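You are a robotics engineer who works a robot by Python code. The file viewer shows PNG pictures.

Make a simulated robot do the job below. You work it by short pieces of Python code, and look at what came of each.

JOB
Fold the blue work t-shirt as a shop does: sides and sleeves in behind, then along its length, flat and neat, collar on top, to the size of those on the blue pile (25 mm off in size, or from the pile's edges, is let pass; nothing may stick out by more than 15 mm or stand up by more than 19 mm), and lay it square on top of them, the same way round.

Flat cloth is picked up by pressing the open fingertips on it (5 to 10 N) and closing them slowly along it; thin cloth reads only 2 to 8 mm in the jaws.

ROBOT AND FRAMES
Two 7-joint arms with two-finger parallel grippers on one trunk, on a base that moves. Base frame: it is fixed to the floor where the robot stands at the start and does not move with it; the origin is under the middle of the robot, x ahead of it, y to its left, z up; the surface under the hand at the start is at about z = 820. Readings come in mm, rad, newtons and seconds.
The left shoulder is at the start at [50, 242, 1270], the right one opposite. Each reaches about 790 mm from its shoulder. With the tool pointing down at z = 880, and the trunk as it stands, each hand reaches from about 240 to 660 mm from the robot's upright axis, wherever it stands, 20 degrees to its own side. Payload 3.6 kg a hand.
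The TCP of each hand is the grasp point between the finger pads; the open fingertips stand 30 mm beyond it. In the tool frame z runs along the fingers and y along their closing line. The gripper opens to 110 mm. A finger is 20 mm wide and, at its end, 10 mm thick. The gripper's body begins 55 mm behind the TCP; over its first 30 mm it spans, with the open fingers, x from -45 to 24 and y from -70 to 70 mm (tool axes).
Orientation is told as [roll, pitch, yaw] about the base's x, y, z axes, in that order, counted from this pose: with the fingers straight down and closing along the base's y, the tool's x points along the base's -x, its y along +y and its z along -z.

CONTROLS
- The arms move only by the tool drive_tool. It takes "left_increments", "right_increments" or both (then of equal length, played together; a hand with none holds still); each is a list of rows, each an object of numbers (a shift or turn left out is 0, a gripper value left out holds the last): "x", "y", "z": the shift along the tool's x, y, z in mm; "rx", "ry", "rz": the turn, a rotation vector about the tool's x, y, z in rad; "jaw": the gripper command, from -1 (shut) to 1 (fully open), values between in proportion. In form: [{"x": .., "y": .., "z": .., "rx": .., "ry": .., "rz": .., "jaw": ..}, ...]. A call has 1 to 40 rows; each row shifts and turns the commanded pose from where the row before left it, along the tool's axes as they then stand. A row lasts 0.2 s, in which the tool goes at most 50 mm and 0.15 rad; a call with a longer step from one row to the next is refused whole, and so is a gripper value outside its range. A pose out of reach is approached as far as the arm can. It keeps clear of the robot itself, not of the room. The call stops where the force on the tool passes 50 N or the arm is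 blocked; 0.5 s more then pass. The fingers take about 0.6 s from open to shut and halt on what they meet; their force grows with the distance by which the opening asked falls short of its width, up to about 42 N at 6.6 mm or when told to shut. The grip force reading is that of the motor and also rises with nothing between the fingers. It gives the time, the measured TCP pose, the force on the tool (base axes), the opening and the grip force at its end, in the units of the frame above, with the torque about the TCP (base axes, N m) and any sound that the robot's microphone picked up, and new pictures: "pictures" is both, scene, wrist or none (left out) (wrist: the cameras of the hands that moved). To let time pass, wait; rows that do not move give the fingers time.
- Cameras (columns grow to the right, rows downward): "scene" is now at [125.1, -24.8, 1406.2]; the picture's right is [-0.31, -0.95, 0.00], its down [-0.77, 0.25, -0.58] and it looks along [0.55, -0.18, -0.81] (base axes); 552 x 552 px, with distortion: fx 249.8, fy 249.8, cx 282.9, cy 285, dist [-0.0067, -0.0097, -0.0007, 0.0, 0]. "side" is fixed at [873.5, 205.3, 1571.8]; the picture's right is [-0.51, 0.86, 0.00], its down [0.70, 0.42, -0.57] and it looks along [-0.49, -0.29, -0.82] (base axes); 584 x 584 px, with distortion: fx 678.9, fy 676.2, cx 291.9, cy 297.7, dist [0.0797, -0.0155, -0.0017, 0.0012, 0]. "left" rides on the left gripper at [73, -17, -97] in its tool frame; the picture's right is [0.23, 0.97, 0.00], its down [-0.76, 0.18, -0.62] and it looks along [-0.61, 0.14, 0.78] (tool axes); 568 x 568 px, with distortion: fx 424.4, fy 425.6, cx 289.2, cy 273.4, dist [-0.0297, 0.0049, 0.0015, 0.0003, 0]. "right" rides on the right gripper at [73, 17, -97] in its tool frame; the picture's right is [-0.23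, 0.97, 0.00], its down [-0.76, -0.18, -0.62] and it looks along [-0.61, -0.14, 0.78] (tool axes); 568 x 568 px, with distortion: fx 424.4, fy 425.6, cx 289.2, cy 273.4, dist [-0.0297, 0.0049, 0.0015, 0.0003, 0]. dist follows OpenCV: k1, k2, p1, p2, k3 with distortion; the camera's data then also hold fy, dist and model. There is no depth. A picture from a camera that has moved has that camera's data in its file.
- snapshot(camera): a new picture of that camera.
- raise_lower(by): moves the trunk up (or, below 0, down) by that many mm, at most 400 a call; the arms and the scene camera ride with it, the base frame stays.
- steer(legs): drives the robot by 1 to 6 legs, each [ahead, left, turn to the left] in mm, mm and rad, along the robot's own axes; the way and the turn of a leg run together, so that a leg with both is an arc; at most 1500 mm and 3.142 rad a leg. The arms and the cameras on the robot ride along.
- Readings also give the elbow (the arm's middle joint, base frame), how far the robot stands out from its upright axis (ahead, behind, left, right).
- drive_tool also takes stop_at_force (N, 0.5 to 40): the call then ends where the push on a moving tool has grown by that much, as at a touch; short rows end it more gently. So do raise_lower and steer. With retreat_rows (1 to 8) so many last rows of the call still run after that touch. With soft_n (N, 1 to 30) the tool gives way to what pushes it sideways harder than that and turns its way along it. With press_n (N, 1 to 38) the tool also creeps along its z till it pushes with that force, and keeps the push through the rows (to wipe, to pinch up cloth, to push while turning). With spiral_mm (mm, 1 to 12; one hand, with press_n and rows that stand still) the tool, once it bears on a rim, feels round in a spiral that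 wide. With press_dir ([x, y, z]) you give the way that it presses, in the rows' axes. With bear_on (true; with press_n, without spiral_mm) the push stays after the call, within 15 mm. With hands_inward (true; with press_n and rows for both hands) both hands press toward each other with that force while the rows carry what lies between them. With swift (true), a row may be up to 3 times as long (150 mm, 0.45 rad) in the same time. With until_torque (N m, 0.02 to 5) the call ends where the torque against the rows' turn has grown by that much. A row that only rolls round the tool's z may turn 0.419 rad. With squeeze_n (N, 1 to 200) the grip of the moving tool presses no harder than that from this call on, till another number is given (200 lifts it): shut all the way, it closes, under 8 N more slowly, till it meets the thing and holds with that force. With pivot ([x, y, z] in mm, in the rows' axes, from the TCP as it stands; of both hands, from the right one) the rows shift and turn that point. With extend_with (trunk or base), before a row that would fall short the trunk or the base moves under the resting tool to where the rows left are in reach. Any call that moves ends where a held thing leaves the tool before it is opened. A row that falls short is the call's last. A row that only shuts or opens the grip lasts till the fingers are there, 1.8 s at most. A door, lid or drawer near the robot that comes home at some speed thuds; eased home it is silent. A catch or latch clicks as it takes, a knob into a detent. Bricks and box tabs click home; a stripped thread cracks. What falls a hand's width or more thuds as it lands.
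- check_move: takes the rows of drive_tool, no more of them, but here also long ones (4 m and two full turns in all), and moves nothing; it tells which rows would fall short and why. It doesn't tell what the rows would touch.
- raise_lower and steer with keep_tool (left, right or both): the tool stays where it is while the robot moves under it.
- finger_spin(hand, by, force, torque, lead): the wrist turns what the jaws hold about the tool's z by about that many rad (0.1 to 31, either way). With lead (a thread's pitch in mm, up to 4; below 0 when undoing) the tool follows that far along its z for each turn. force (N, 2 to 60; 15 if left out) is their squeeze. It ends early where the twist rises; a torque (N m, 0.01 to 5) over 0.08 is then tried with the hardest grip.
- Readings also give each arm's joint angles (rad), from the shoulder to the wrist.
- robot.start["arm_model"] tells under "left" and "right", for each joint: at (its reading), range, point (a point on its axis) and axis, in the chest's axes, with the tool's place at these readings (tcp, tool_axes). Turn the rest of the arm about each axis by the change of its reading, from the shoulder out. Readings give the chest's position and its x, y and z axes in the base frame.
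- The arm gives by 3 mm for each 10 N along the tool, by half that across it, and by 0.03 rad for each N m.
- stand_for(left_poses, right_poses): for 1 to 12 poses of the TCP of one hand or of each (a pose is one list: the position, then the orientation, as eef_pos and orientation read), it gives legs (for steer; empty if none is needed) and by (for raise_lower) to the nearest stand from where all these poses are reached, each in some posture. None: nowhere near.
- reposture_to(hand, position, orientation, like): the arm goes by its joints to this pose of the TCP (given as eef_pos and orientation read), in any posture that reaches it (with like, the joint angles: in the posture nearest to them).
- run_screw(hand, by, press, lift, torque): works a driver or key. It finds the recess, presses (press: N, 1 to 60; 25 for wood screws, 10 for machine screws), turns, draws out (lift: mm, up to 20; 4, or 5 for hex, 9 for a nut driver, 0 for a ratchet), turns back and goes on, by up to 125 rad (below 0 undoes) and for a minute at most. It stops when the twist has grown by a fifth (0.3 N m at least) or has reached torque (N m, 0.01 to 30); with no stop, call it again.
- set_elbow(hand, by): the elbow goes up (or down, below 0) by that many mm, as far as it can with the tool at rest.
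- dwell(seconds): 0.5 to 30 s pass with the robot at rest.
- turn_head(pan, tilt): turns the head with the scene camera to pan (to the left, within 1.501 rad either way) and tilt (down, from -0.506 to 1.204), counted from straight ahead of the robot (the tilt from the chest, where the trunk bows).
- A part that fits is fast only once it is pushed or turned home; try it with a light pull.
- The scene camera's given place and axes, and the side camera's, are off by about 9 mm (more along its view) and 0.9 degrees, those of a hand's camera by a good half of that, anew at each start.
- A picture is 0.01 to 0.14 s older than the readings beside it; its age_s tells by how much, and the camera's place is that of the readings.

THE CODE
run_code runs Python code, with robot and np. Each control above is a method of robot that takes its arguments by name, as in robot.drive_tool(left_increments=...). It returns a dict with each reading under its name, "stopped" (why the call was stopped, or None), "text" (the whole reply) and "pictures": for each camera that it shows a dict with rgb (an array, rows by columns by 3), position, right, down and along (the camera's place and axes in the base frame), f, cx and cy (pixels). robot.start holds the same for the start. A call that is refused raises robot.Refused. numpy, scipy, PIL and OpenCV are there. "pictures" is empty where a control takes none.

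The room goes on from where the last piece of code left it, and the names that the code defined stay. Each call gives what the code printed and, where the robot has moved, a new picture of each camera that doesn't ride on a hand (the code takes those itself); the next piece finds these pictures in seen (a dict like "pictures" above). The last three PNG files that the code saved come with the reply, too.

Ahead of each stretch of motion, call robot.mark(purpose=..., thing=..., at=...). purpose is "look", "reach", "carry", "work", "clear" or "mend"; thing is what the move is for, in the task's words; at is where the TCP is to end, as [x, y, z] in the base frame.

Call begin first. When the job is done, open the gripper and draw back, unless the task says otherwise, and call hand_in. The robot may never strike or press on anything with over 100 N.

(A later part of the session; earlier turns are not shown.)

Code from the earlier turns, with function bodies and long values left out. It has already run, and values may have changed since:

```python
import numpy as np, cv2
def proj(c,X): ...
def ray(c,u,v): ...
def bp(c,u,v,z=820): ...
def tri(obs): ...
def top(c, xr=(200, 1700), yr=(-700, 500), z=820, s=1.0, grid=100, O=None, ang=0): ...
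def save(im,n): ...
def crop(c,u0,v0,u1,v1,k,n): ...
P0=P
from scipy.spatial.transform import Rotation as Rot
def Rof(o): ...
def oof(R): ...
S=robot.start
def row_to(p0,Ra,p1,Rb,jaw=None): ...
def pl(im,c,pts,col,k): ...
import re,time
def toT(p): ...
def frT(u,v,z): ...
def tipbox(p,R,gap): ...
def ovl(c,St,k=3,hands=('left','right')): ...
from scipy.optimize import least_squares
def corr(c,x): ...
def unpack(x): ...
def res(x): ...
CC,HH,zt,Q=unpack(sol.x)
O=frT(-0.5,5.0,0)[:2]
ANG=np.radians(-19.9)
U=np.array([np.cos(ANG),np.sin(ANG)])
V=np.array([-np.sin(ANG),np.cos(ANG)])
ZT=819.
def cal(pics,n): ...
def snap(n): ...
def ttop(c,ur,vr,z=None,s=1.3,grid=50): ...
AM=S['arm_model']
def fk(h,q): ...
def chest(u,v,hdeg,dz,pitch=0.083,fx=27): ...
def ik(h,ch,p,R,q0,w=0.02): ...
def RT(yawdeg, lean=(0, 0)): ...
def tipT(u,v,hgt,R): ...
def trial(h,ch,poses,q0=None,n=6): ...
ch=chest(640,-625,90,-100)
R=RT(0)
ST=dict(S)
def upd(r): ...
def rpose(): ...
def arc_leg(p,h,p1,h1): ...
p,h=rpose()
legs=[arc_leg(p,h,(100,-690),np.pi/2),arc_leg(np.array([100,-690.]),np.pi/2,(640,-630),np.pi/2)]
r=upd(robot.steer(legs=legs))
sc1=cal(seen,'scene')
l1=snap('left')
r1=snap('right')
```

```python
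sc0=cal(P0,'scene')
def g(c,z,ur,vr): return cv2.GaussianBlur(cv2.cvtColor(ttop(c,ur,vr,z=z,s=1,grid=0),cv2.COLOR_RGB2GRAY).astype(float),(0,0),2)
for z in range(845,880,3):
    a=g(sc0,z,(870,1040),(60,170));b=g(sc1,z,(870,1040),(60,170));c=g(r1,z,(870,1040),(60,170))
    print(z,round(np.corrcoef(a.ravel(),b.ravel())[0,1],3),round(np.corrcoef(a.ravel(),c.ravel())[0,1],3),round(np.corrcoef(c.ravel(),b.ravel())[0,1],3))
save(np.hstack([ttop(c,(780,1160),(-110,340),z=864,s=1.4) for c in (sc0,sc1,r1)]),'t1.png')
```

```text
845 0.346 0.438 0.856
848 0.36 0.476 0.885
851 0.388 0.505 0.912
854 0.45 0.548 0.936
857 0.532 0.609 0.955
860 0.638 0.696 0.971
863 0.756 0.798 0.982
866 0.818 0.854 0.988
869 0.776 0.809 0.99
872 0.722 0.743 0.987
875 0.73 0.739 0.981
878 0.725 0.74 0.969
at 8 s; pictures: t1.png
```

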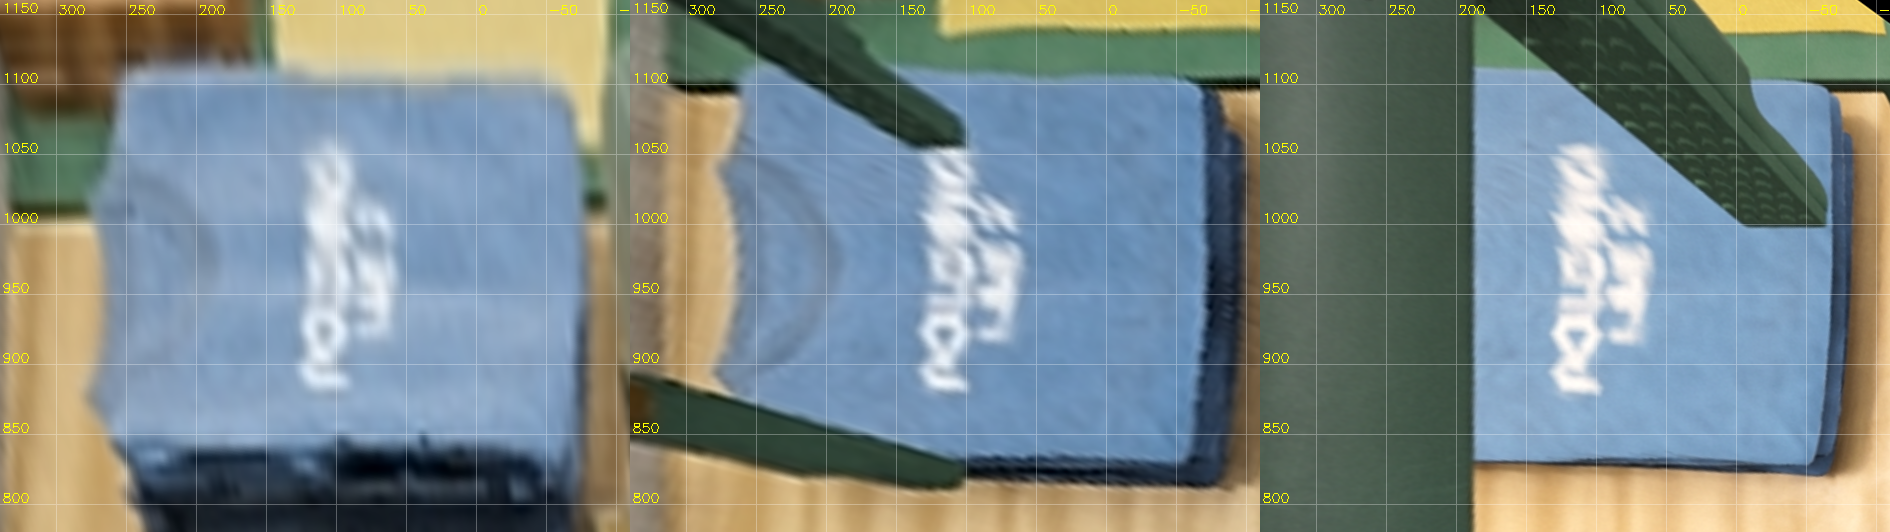

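```python
from scipy.interpolate import CubicSpline, PchipInterpolator
def cur(h): return np.array(ST[h+'_eef_pos'],float),Rof(ST[h+'_orientation'])
def jw(g): return float(np.clip(g/55-1,-1,1))
def dense(h,wps,N=400):
    p,R=cur(h); Ps=[p]+[np.array(w[0],float) for w in wps]; Rs=[R]+[w[1] for w in wps]
    rv=[Rot.from_matrix(Rs[i].T@Rs[i+1]).as_rotvec() for i in range(len(wps))]
    t=np.arange(len(Ps),dtype=float); s=np.linspace(0,t[-1],N)
    pp=PchipInterpolator(t,np.array(Ps))(s) if len(Ps)>2 else Ps[0]+np.outer(s,Ps[1]-Ps[0])
    RR=[]
    for x in s:
        i=min(int(x),len(wps)-1); RR.append(Rs[i]@Rot.from_rotvec(rv[i]*(x-i)).as_matrix())
    return pp,RR
def plan(paths,step=40,rstep=0.13,gaps=None,nmin=2,ease=True):
    D={h:dense(h,w) for h,w in paths.items()}
    cost=np.zeros(399)
    for h,(pp,RR) in D.items():
        dp=np.linalg.norm(np.diff(pp,axis=0),axis=1)/step
        dr=np.array([np.linalg.norm(Rot.from_matrix(RR[i].T@RR[i+1]).as_rotvec()) for i in range(399)])/rstep
        cost=np.maximum(cost,np.maximum(dp,dr))
    cum=np.r_[0,np.cumsum(cost+1e-9)]; n=max(nmin,int(np.ceil(cum[-1]))+(2 if ease else 0))
    w=np.ones(n)
    if ease and n>=5: w[0]=w[-1]=0.35;w[1]=w[-2]=0.75
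    elif ease and n>=3: w[0]=w[-1]=0.5
    f=np.cumsum(w)/w.sum()*cum[-1]
    xs=np.interp(f,cum,np.arange(400))
    out={}
    for h,(pp,RR) in D.items():
        p,R=cur(h); rows=[]
        for k,x in enumerate(xs):
            i=min(int(x),398);a=x-i
            p1=pp[i]*(1-a)+pp[i+1]*a; R1=RR[i]@Rot.from_rotvec(a*Rot.from_matrix(RR[i].T@RR[i+1]).as_rotvec()).as_matrix()
            rows.append(row_to(p,R,p1,R1)); p,R=p1,R1
        if gaps and h in gaps:
            rows[min(len(rows)-1,len(rows)//3)]['jaw']=jw(gaps[h])
        out[h+'_increments']=rows
    return out
def show():
    for h in('left','right'):
        p,R=cur(h); t=p+30*R[:,2]
        print(h,'tip',toT(t).round(1),'h',round(t[2]-ZT,1),'F',ST[h+'_force'],'gap',ST[h+'_finger_gap'],'grip',ST[h+'_grip_force'],'q',np.round(ST[h+'_joint angles'],2),'elb',toT(ST[h+'_elbow']).round(),ST[h+'_elbow'][2])
    print('stopped',ST['stopped'],'t',ST['time'])
def go(pl_,check=True,**kw):
    if check:
        c=robot.check_move(**pl_)['text']
        if 'every row is in reach' not in c or 'fall short' in c: print('NOT MOVED:',c); return None
    r=upd(robot.drive_tool(**pl_,**kw)); show()
    extra=[l for l in r['text'].split('\n') if not re.match(r'(time|left_|right_|trunk|robot x|stands|chest|head)',l)]
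    if extra: print(extra)
    return r
robot.mark(purpose='reach',thing='blue work t-shirt, near sleeve and hem corner',at=frT(205,-333,ZT+30).tolist())
r=upd(robot.raise_lower(by=-100)); print(ST['chest position'],ST['chest axes'],ST['stands out'])
r=upd(robot.turn_head(pan=0.45,tilt=0.95))
R=RT(0)
pl_=plan(dict(left=[(tipT(205,-333,25,R),R)],right=[(tipT(686,-221,25,R),R)]),gaps=dict(left=44,right=44))
print(len(pl_['left_increments']))
r=go(pl_)
l1=snap('left'); r1=snap('right')
save(np.hstack([l1['rgb'],r1['rgb']]),'t3.png')
```

```text
[821.6, -650.1, 1171.4] [[0.336, 0.928, -0.1613], [-0.9403, 0.3404, 0.0], [0.055, 0.1517, 0.9869]] [500.0, 300.0, 460.0, 490.0]
15
left tip [ 205.8 -332.7] h 24.8 F [0.1, -0.1, 0.1] gap 43.7 grip 0.3 q [ 1.65  1.74 -1.9   2.26  1.75 -1.48 -0.58] elb [  84. -578.] 1161.0
right tip [ 685.7 -221.5] h 26.4 F [0.1, -0.2, 0.1] gap 43.9 grip 0.1 q [ 1.57  0.38 -1.72  1.9  -2.31  1.71 -0.55] elb [ 969. -257.] 1114.1
stopped None t 15.1
["left joints allow a turn about the tool's z of: [2.443, -3.491]", "right joints allow a turn about the tool's z of: [3.84, -2.618]"]
at 15 s; pictures: scene, side, t3.png
```

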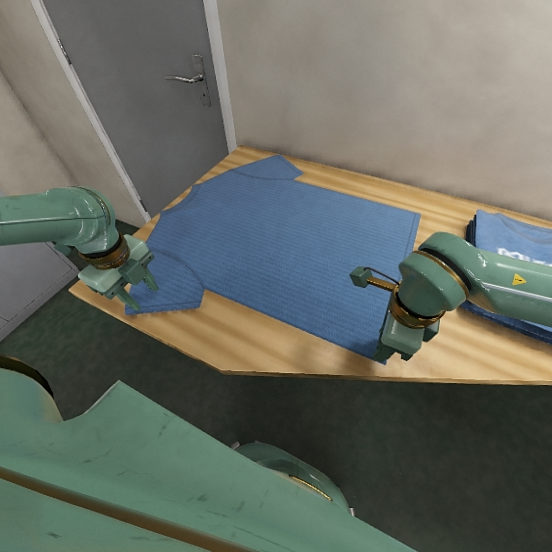

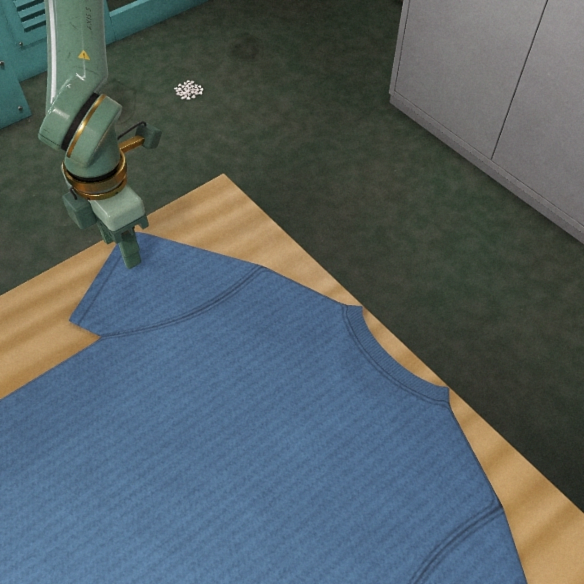

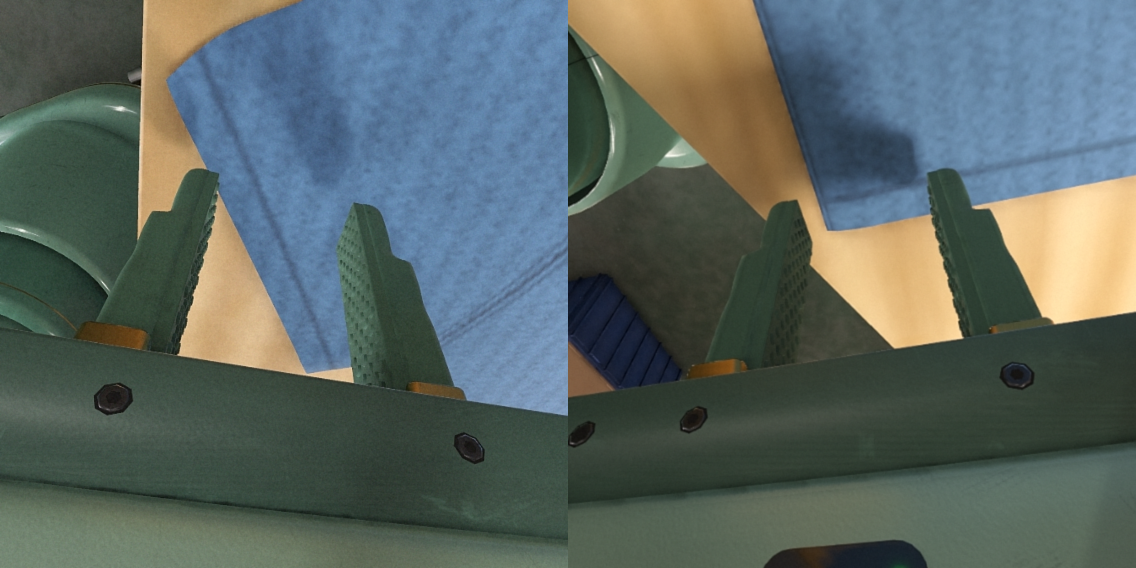

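```python
def foot(c,h,z=None,k=2):
    im=cv2.resize(np.ascontiguousarray(c['rgb']),None,fx=k,fy=k,interpolation=cv2.INTER_CUBIC)
    p,R=cur(h); t=p+30*R[:,2]; p=p+np.array([0,0,(ZT if z is None else z)-t[2]])
    for q in tipbox(p,R,ST[h+'_finger_gap']): pl(im,c,q[:5],(255,255,0),k)
    return im
save(np.hstack([foot(l1,'left')[:800,100:1000],foot(r1,'right')[:800,100:1000]]),'t3.png')
for n,c,uv in (('tip',l1,(167,79)),('B',l1,(307,373)),('hem',r1,(828-568,230))): print(n,toT(bp(c,*uv,ZT)).round(1))
```

```text
tip [ 178.4 -378.4]
B [ 316.2 -293.4]
hem [ 706.9 -242.8]
at 15 s; pictures: t3.png
```

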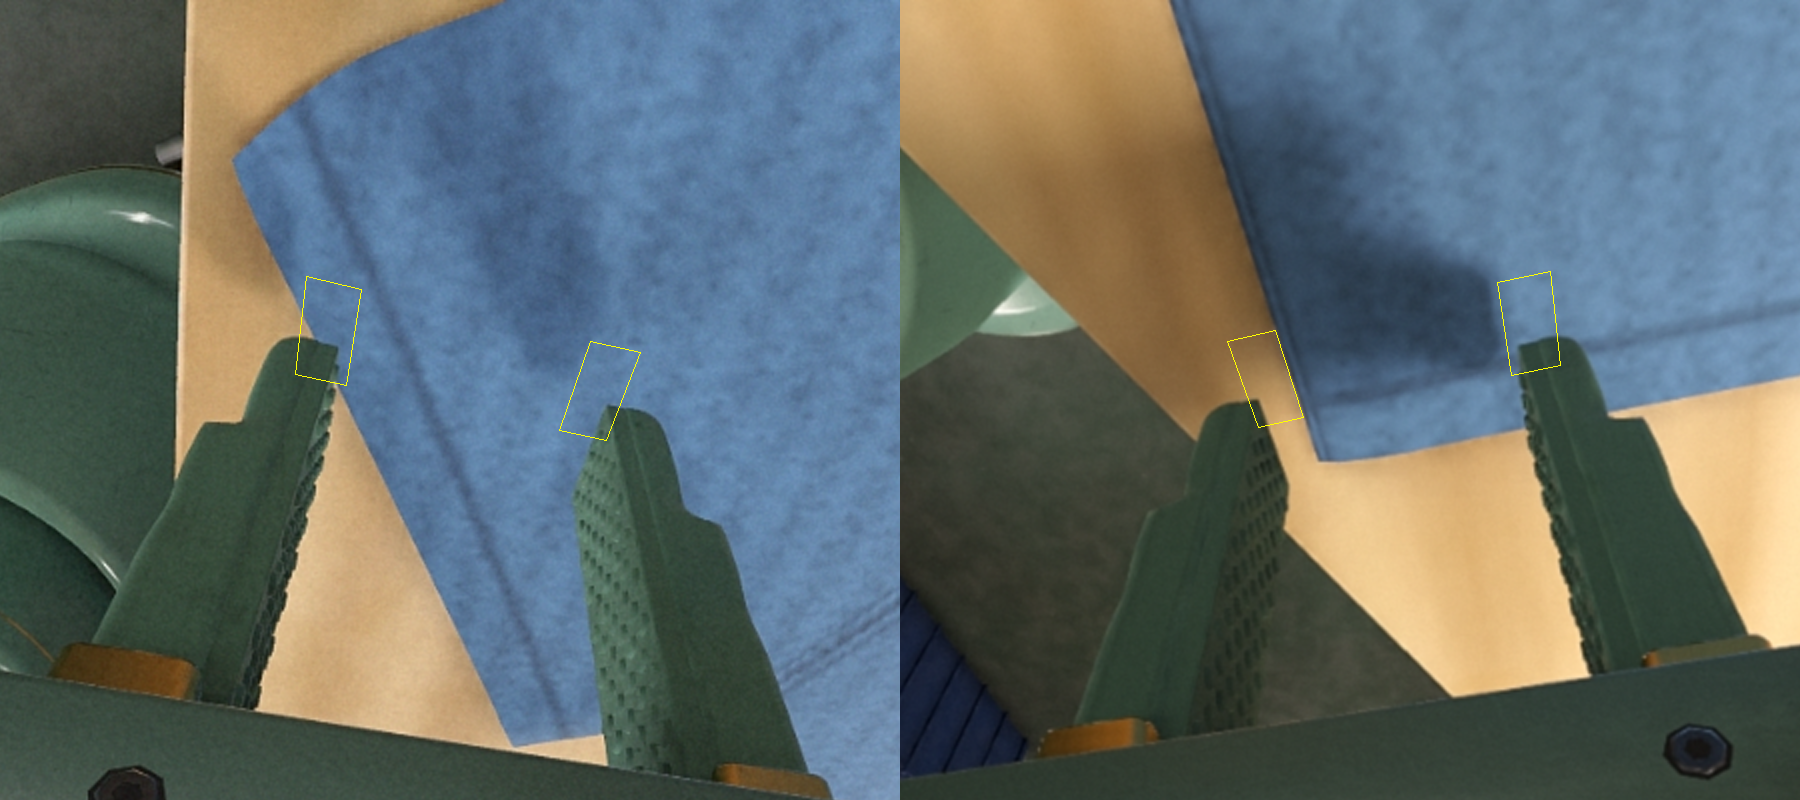

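```python
R=RT(0)
pl_=plan(dict(left=[(tipT(207,-329,7,R),R)],right=[(tipT(686,-212,7,R),R)]),step=10,ease=False)
r=go(pl_)
robot.mark(purpose='work',thing='blue work t-shirt, pinch near side',at=frT(207,-308,ZT+30).tolist())
r=go(dict(left_increments=[{'x':0}]*3,right_increments=[{'x':0}]*3),check=False,press_n=7)
l1=snap('left'); r1=snap('right')
save(np.hstack([l1['rgb'],r1['rgb']]),'t3.png')
```

```text
left tip [ 206.5 -329.5] h 7.8 F [0.0, -0.1, 0.1] gap 43.7 grip 0.1 q [ 1.62  1.7  -1.93  2.23  1.69 -1.43 -0.57] elb [  83. -565.] 1160.2
right tip [ 685.8 -212.4] h 6.9 F [0.1, -0.1, 0.2] gap 43.9 grip 0.1 q [ 1.53  0.37 -1.74  1.84 -2.32  1.67 -0.57] elb [ 966. -257.] 1104.1
stopped None t 16.2
["left joints allow a turn about the tool's z of: [2.443, -3.491]", "right joints allow a turn about the tool's z of: [3.84, -2.618]"]
left tip [ 206.5 -329.3] h 3.8 F [-0.8, 0.7, 6.4] gap 43.7 grip 0.1 q [ 1.61  1.69 -1.94  2.22  1.67 -1.41 -0.57] elb [  83. -563.] 1158.9
right tip [ 686.8 -211.7] h 0.6 F [0.3, -0.6, 3.7] gap 43.9 grip 0.1 q [ 1.52  0.37 -1.74  1.83 -2.33  1.66 -0.57] elb [ 966. -259.] 1100.1
stopped None t 17.2
["left joints allow a turn about the tool's z of: [2.269, -3.491]", "right joints allow a turn about the tool's z of: [3.84, -2.618]"]
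at 17 s; pictures: scene, side, t3.png
```

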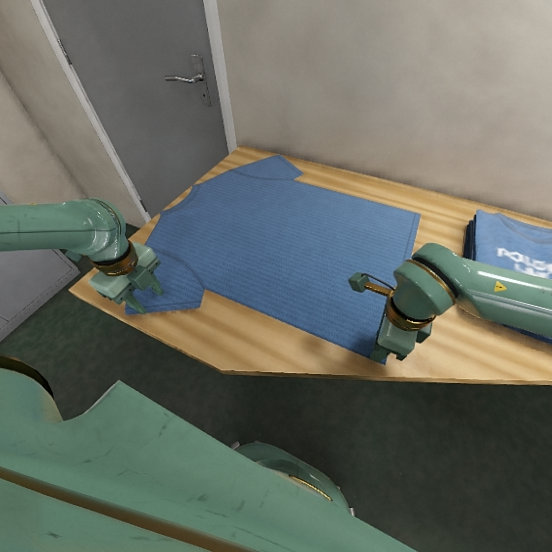

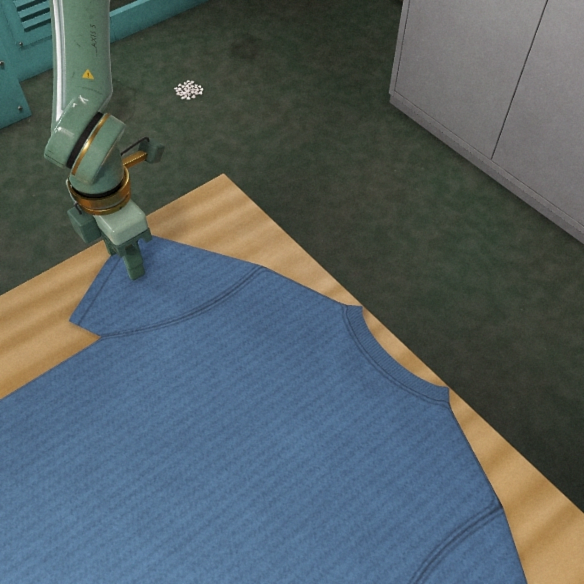

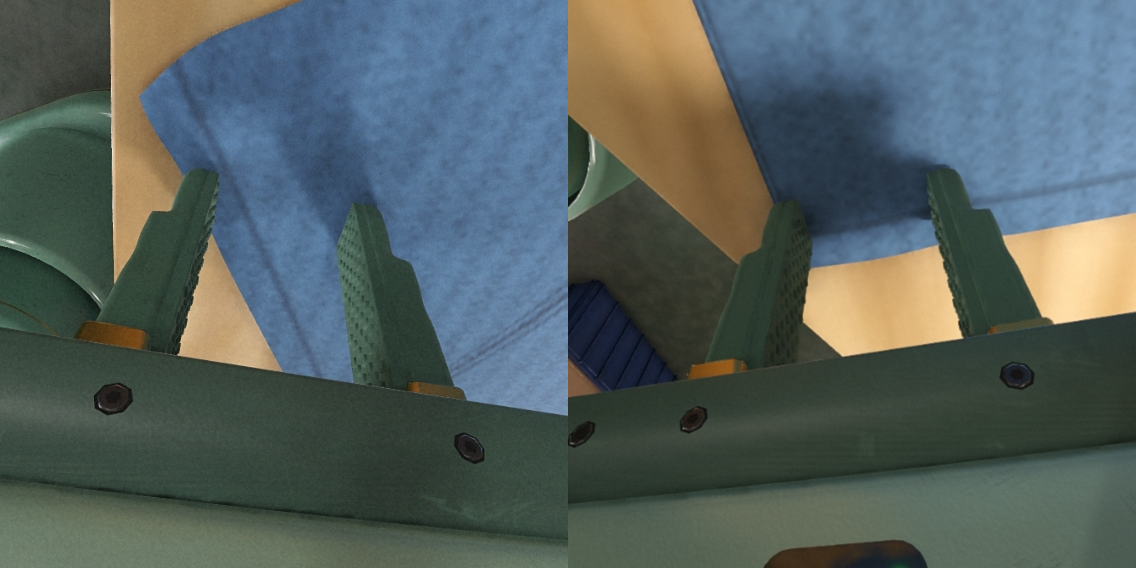

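```python
def pinch_rows(g0,sy,pre=2,d=5.0):
    rows=[{'x':0.0} for _ in range(pre)]; g=g0
    while g>0:
        g1=g-d if g-d>7 else 0
        rows.append({'y':sy*((g-g1) if g1>0 else max(g-4,0))/2,'jaw':jw(g1)}); g=g1
    rows+=[{'x':0.0,'jaw':-1.0}]*2
    return rows
def hands(n='t3.png'):
    global l1,r1
    l1=snap('left'); r1=snap('right'); save(np.hstack([l1['rgb'],r1['rgb']]),n)
rows=pinch_rows(44,+1)
r=go(dict(left_increments=rows,right_increments=rows),check=False,press_n=7)
hands()
```

```text
left tip [ 206.7 -310.1] h 4.0 F [-0.9, -1.7, 6.3] gap 3.6 grip 26.1 q [ 1.61  1.63 -1.92  2.17  1.7  -1.41 -0.58] elb [  83. -544.] 1157.1
right tip [ 686.3 -193. ] h 0.4 F [-0.4, -2.1, 6.2] gap 3.8 grip 34.6 q [ 1.53  0.36 -1.74  1.76 -2.3   1.64 -0.63] elb [ 962. -257.] 1102.1
stopped None t 19.7
["left joints allow a turn about the tool's z of: [2.269, -3.491]", "right joints allow a turn about the tool's z of: [4.014, -2.618]"]
at 20 s; pictures: scene, side, t3.png
```

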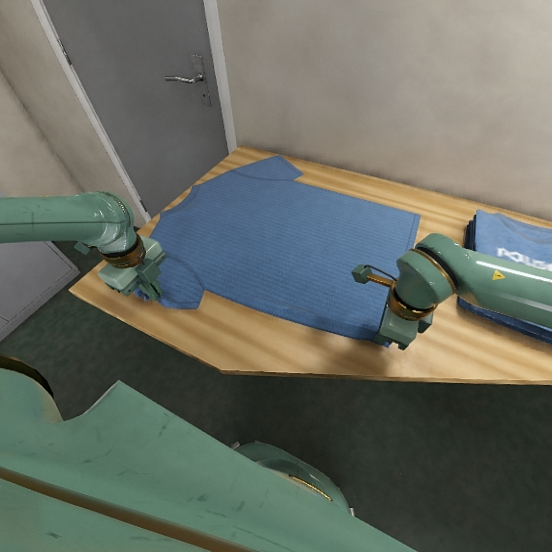

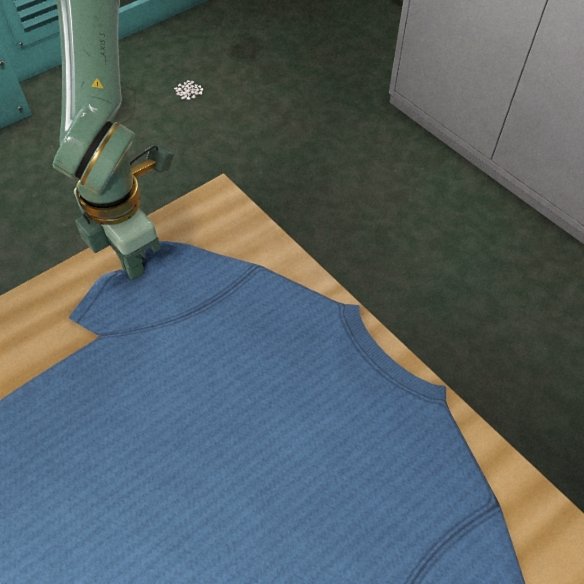

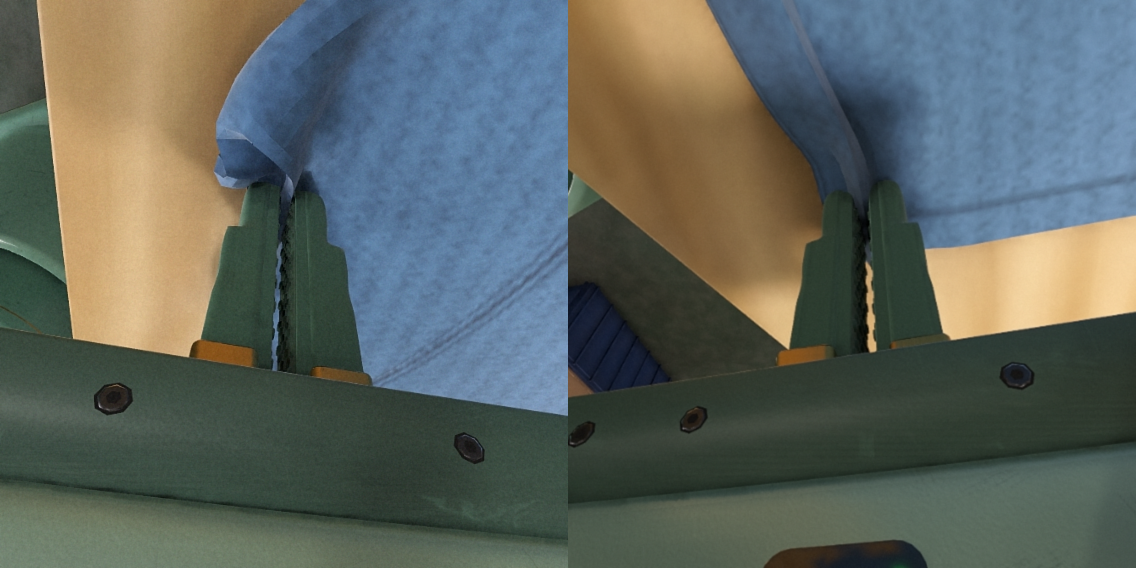

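```python
robot.mark(purpose='work',thing='blue work t-shirt, draw nearer and fold near side',at=frT(207,-420,ZT+55).tolist())
R=RT(0)
pl_=plan(dict(left=[(tipT(206.7,-330,18,R),R),(tipT(206.7,-420,24,R),R)],right=[(tipT(686.3,-213,14,R),R),(tipT(686.3,-303,18,R),R)]),step=16)
r=go(pl_)
def tops(ur=(-60,800),vr=(-480,420),s=1.1):
    global sc,sd
    sc=snap('scene'); sd=snap('side')
    save(np.hstack([ttop(sc,ur,vr,s=s),ttop(sd,ur,vr,s=s)]),'t1.png')
tops(); hands()
```

```text
left tip [ 207.4 -419.1] h 20.7 F [0.3, 0.4, -0.1] gap 3.6 grip 25.8 q [ 1.57  2.02 -1.95  2.47  1.59 -1.41 -0.66] elb [ 103. -662.] 1177.0
right tip [ 686.5 -302.4] h 15.1 F [0.0, 0.1, 0.1] gap 3.8 grip 34.8 q [ 1.52  0.38 -1.78  2.16 -2.44  1.74 -0.29] elb [ 970. -260.] 1099.1
stopped None t 22.0
["left joints allow a turn about the tool's z of: [2.269, -3.665]", "right joints allow a turn about the tool's z of: [3.665, -3.142]"]
at 22 s; pictures: scene, side, t1.png, t3.png
```

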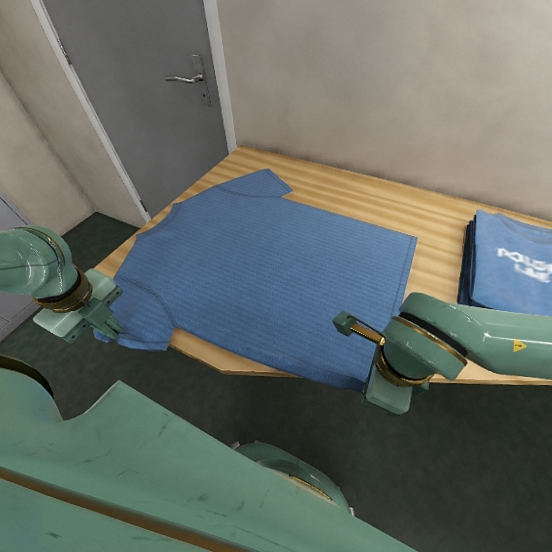

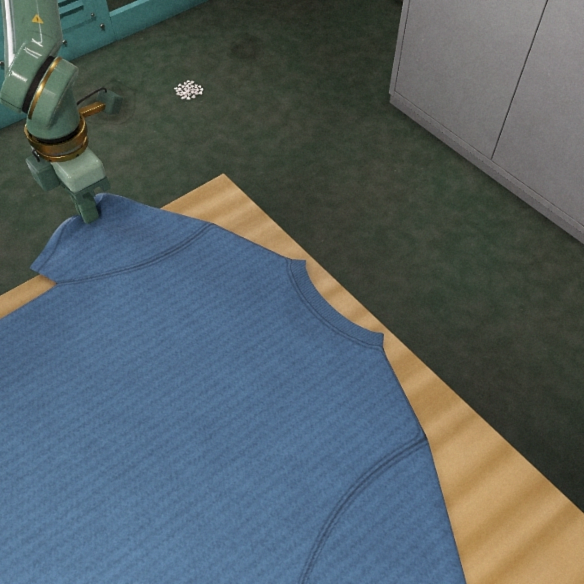

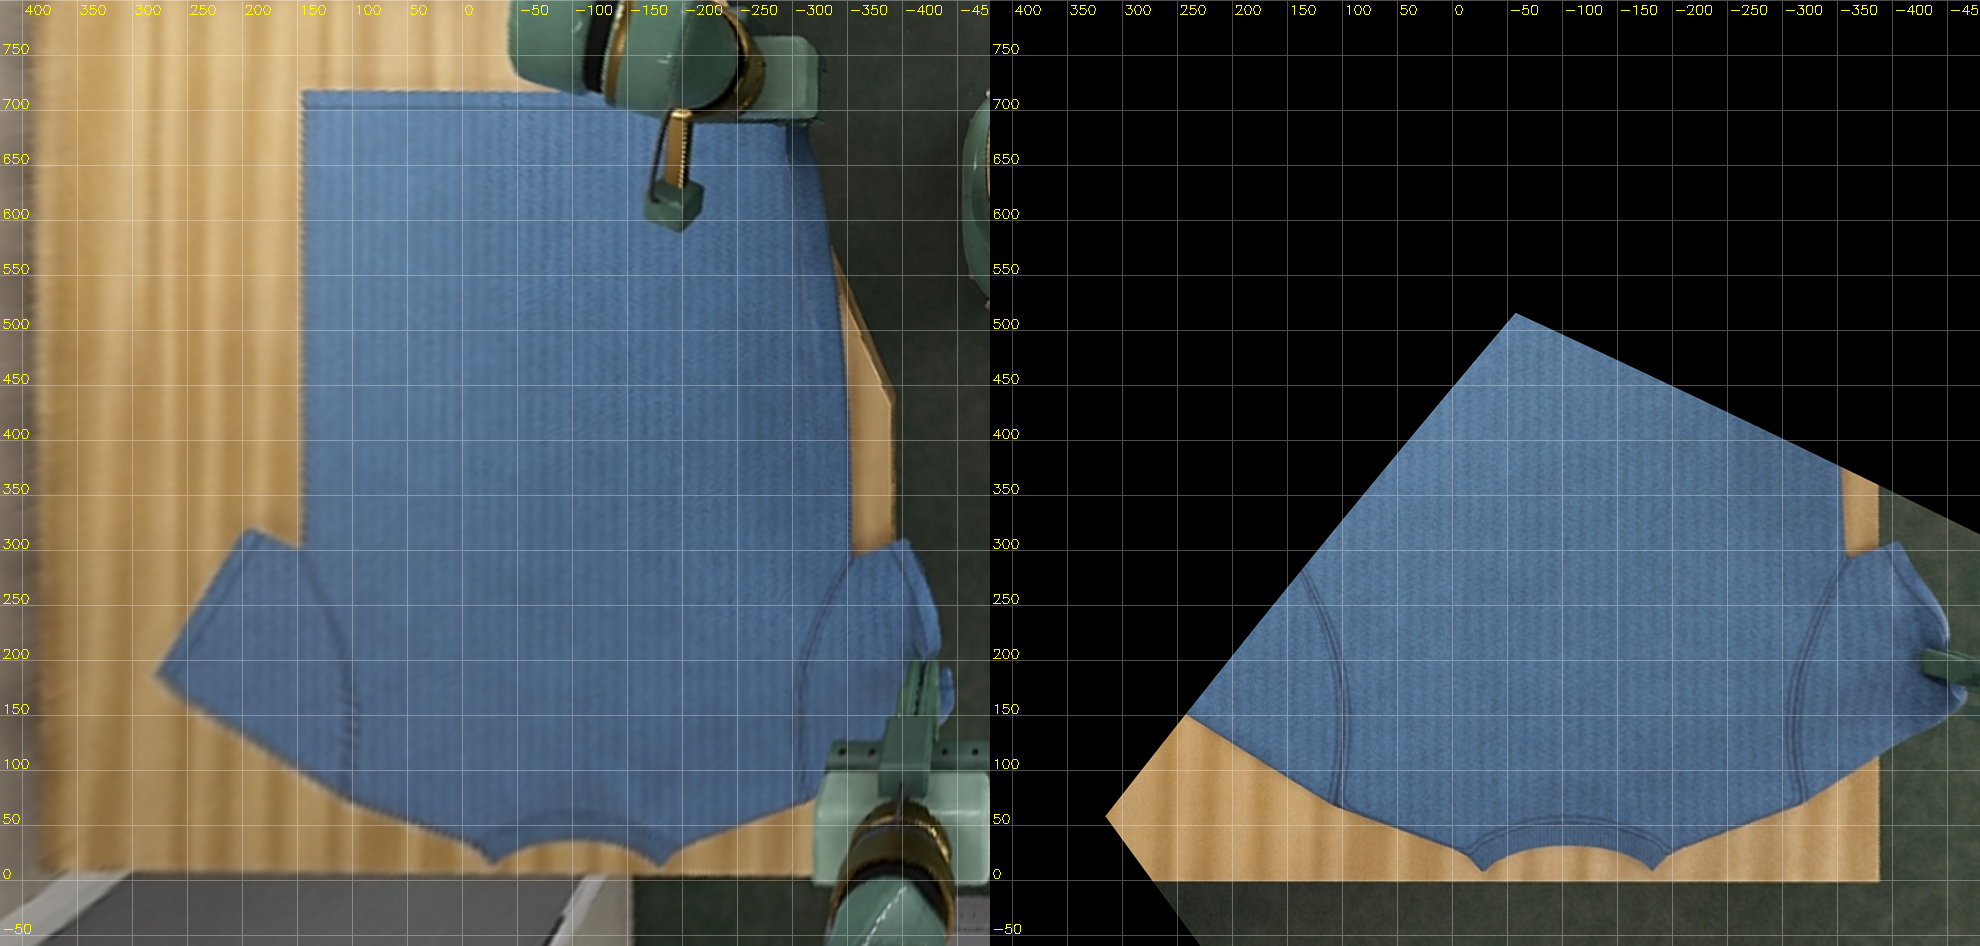

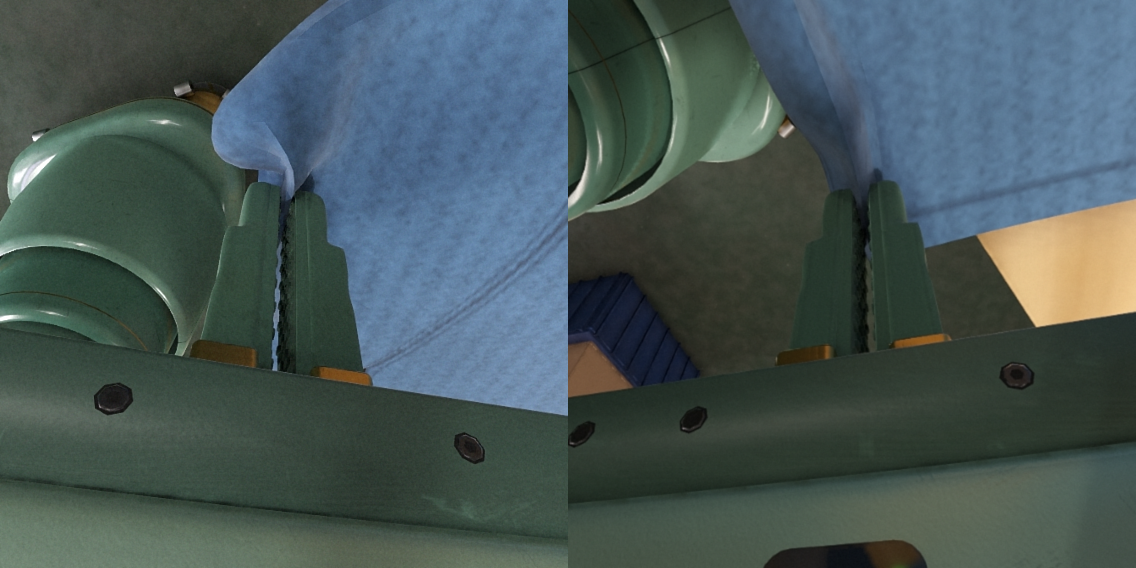

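```python
def arc_wps(u,v0,h0,v1,h1,apex,lean0,lean1,yaw=0,n=8,u1=None):
    w=[]; u1=u if u1 is None else u1
    for k in range(1,n+1):
        s=k/n; a=np.pi*s
        v=(v0+v1)/2-(v1-v0)/2*np.cos(a); hh=h0+(h1-h0)*s+(apex-(h0+h1)/2)*np.sin(a)
        R=RT(yaw,(0,lean0+(lean1-lean0)*s)); w.append((tipT(u+(u1-u)*s,v,hh,R),R))
    return w
wl=arc_wps(207.4,-419,21,-78,19,150,0,-12)
wr=arc_wps(686.5,-302.4,15,-187,15,52,0,-25)
pl_=plan(dict(left=wl,right=wr),step=28)
print(len(pl_['left_increments']))
robot.mark(purpose='work',thing='blue work t-shirt, fold near side and sleeve in',at=wl[-1][0].tolist())
r=go(pl_)
tops(); hands()
```

```text
20
left tip [206.4 -78.4] h 20.2 F [-0.1, -0.2, 0.2] gap 3.6 grip 25.3 q [ 1.39  0.77 -1.29  0.92  2.06 -2.04 -0.76] elb [ 199. -320.] 1095.0
right tip [ 686.8 -186.4] h 15.3 F [-0.6, 0.7, 1.2] gap 3.8 grip 34.4 q [ 1.55  0.22 -1.74  1.29 -1.9   1.87 -1.12] elb [ 921. -247.] 1108.0
stopped None t 26.8
["left joints allow a turn about the tool's z of: [2.269, -4.014]", "right joints allow a turn about the tool's z of: [4.538, -1.92]"]
at 27 s; pictures: scene, side, t1.png, t3.png
```

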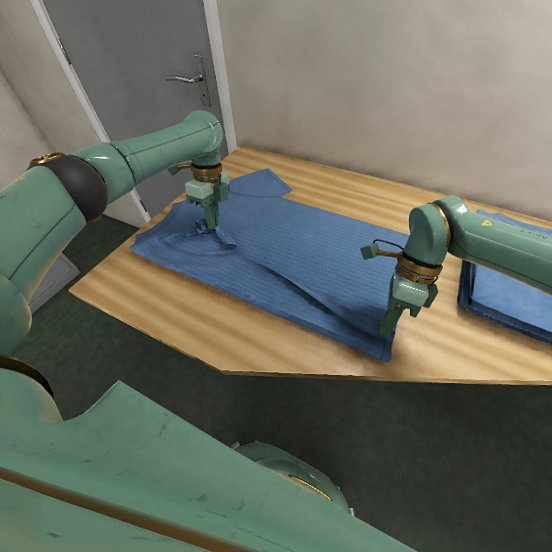

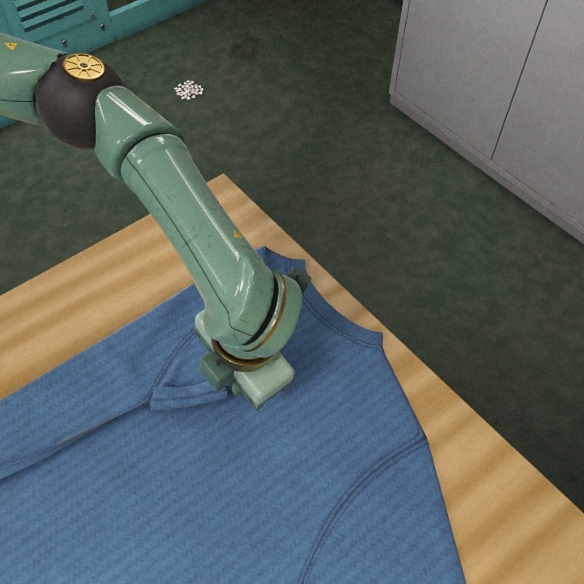

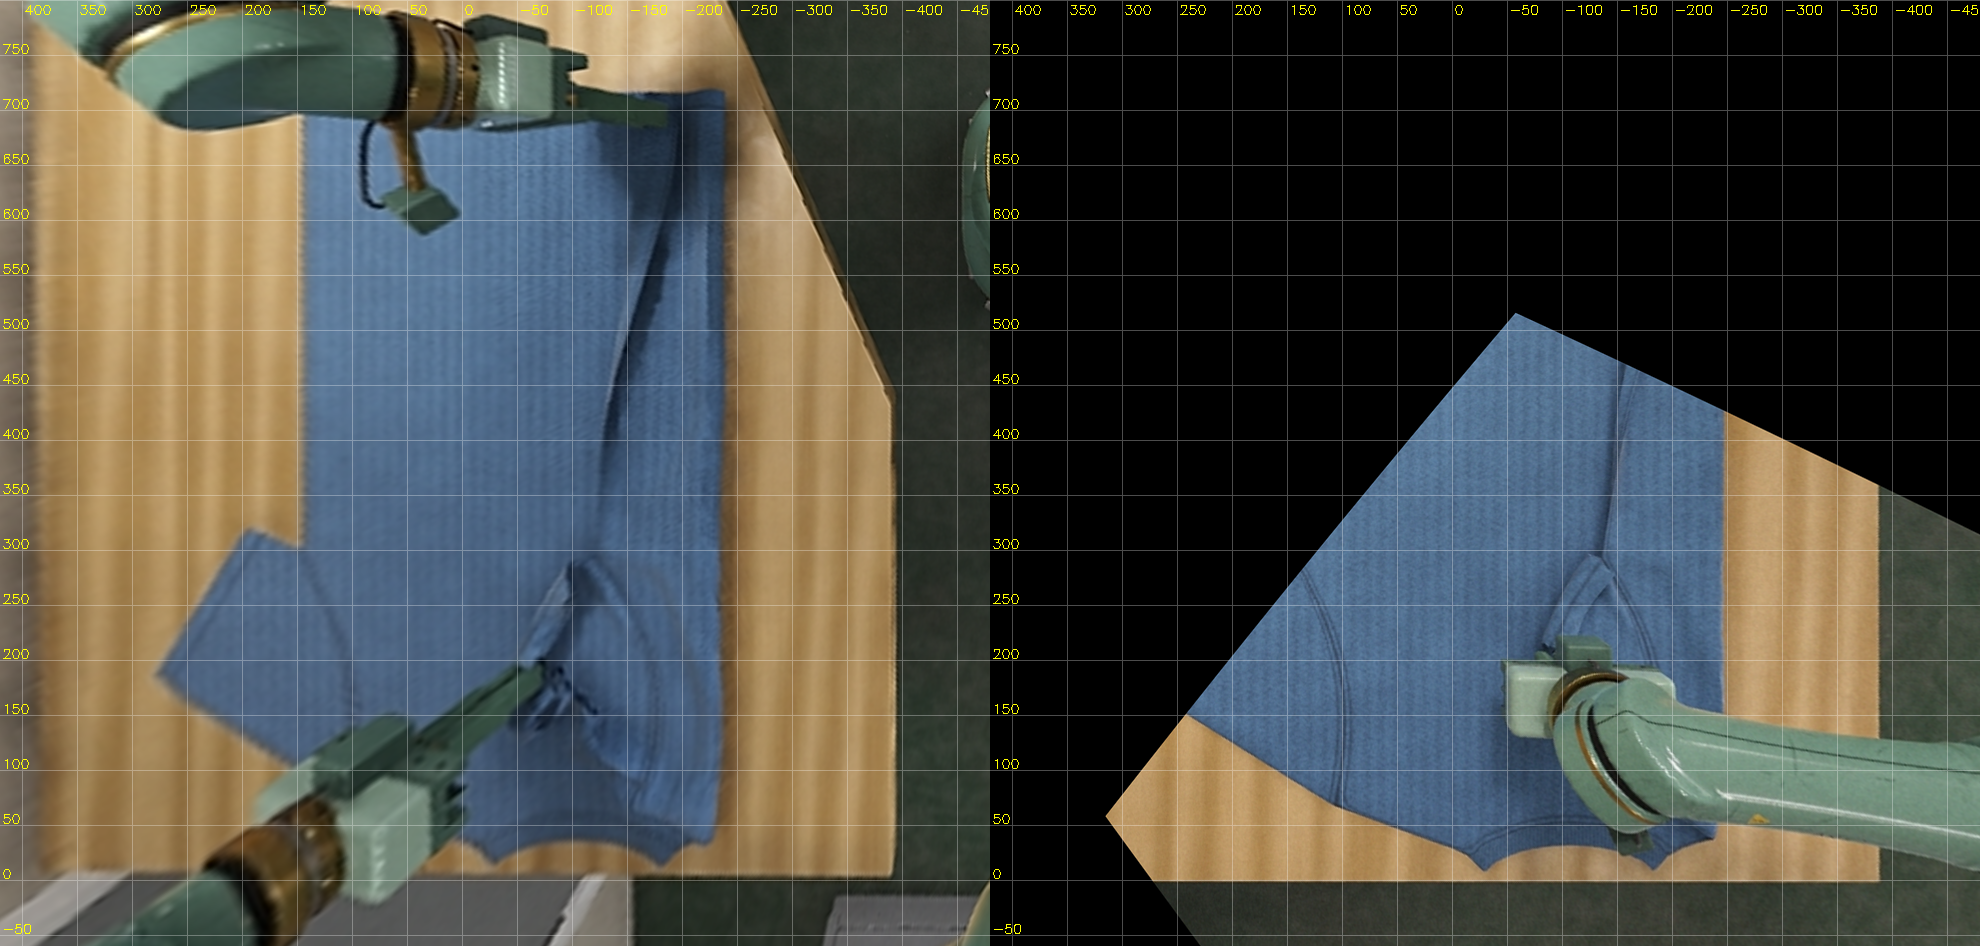

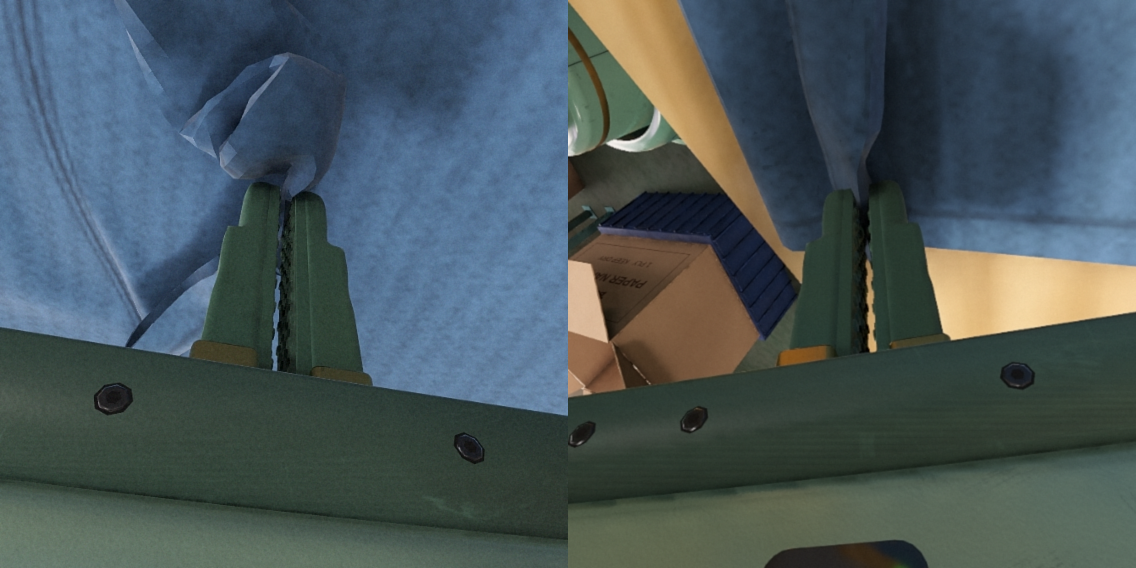

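```python
crop(sc,120,180,420,380,5,'t1.png'); crop(sd,0,230,400,500,4,'t2.png')
```

```text
at 27 s; pictures: t1.png, t2.png
```

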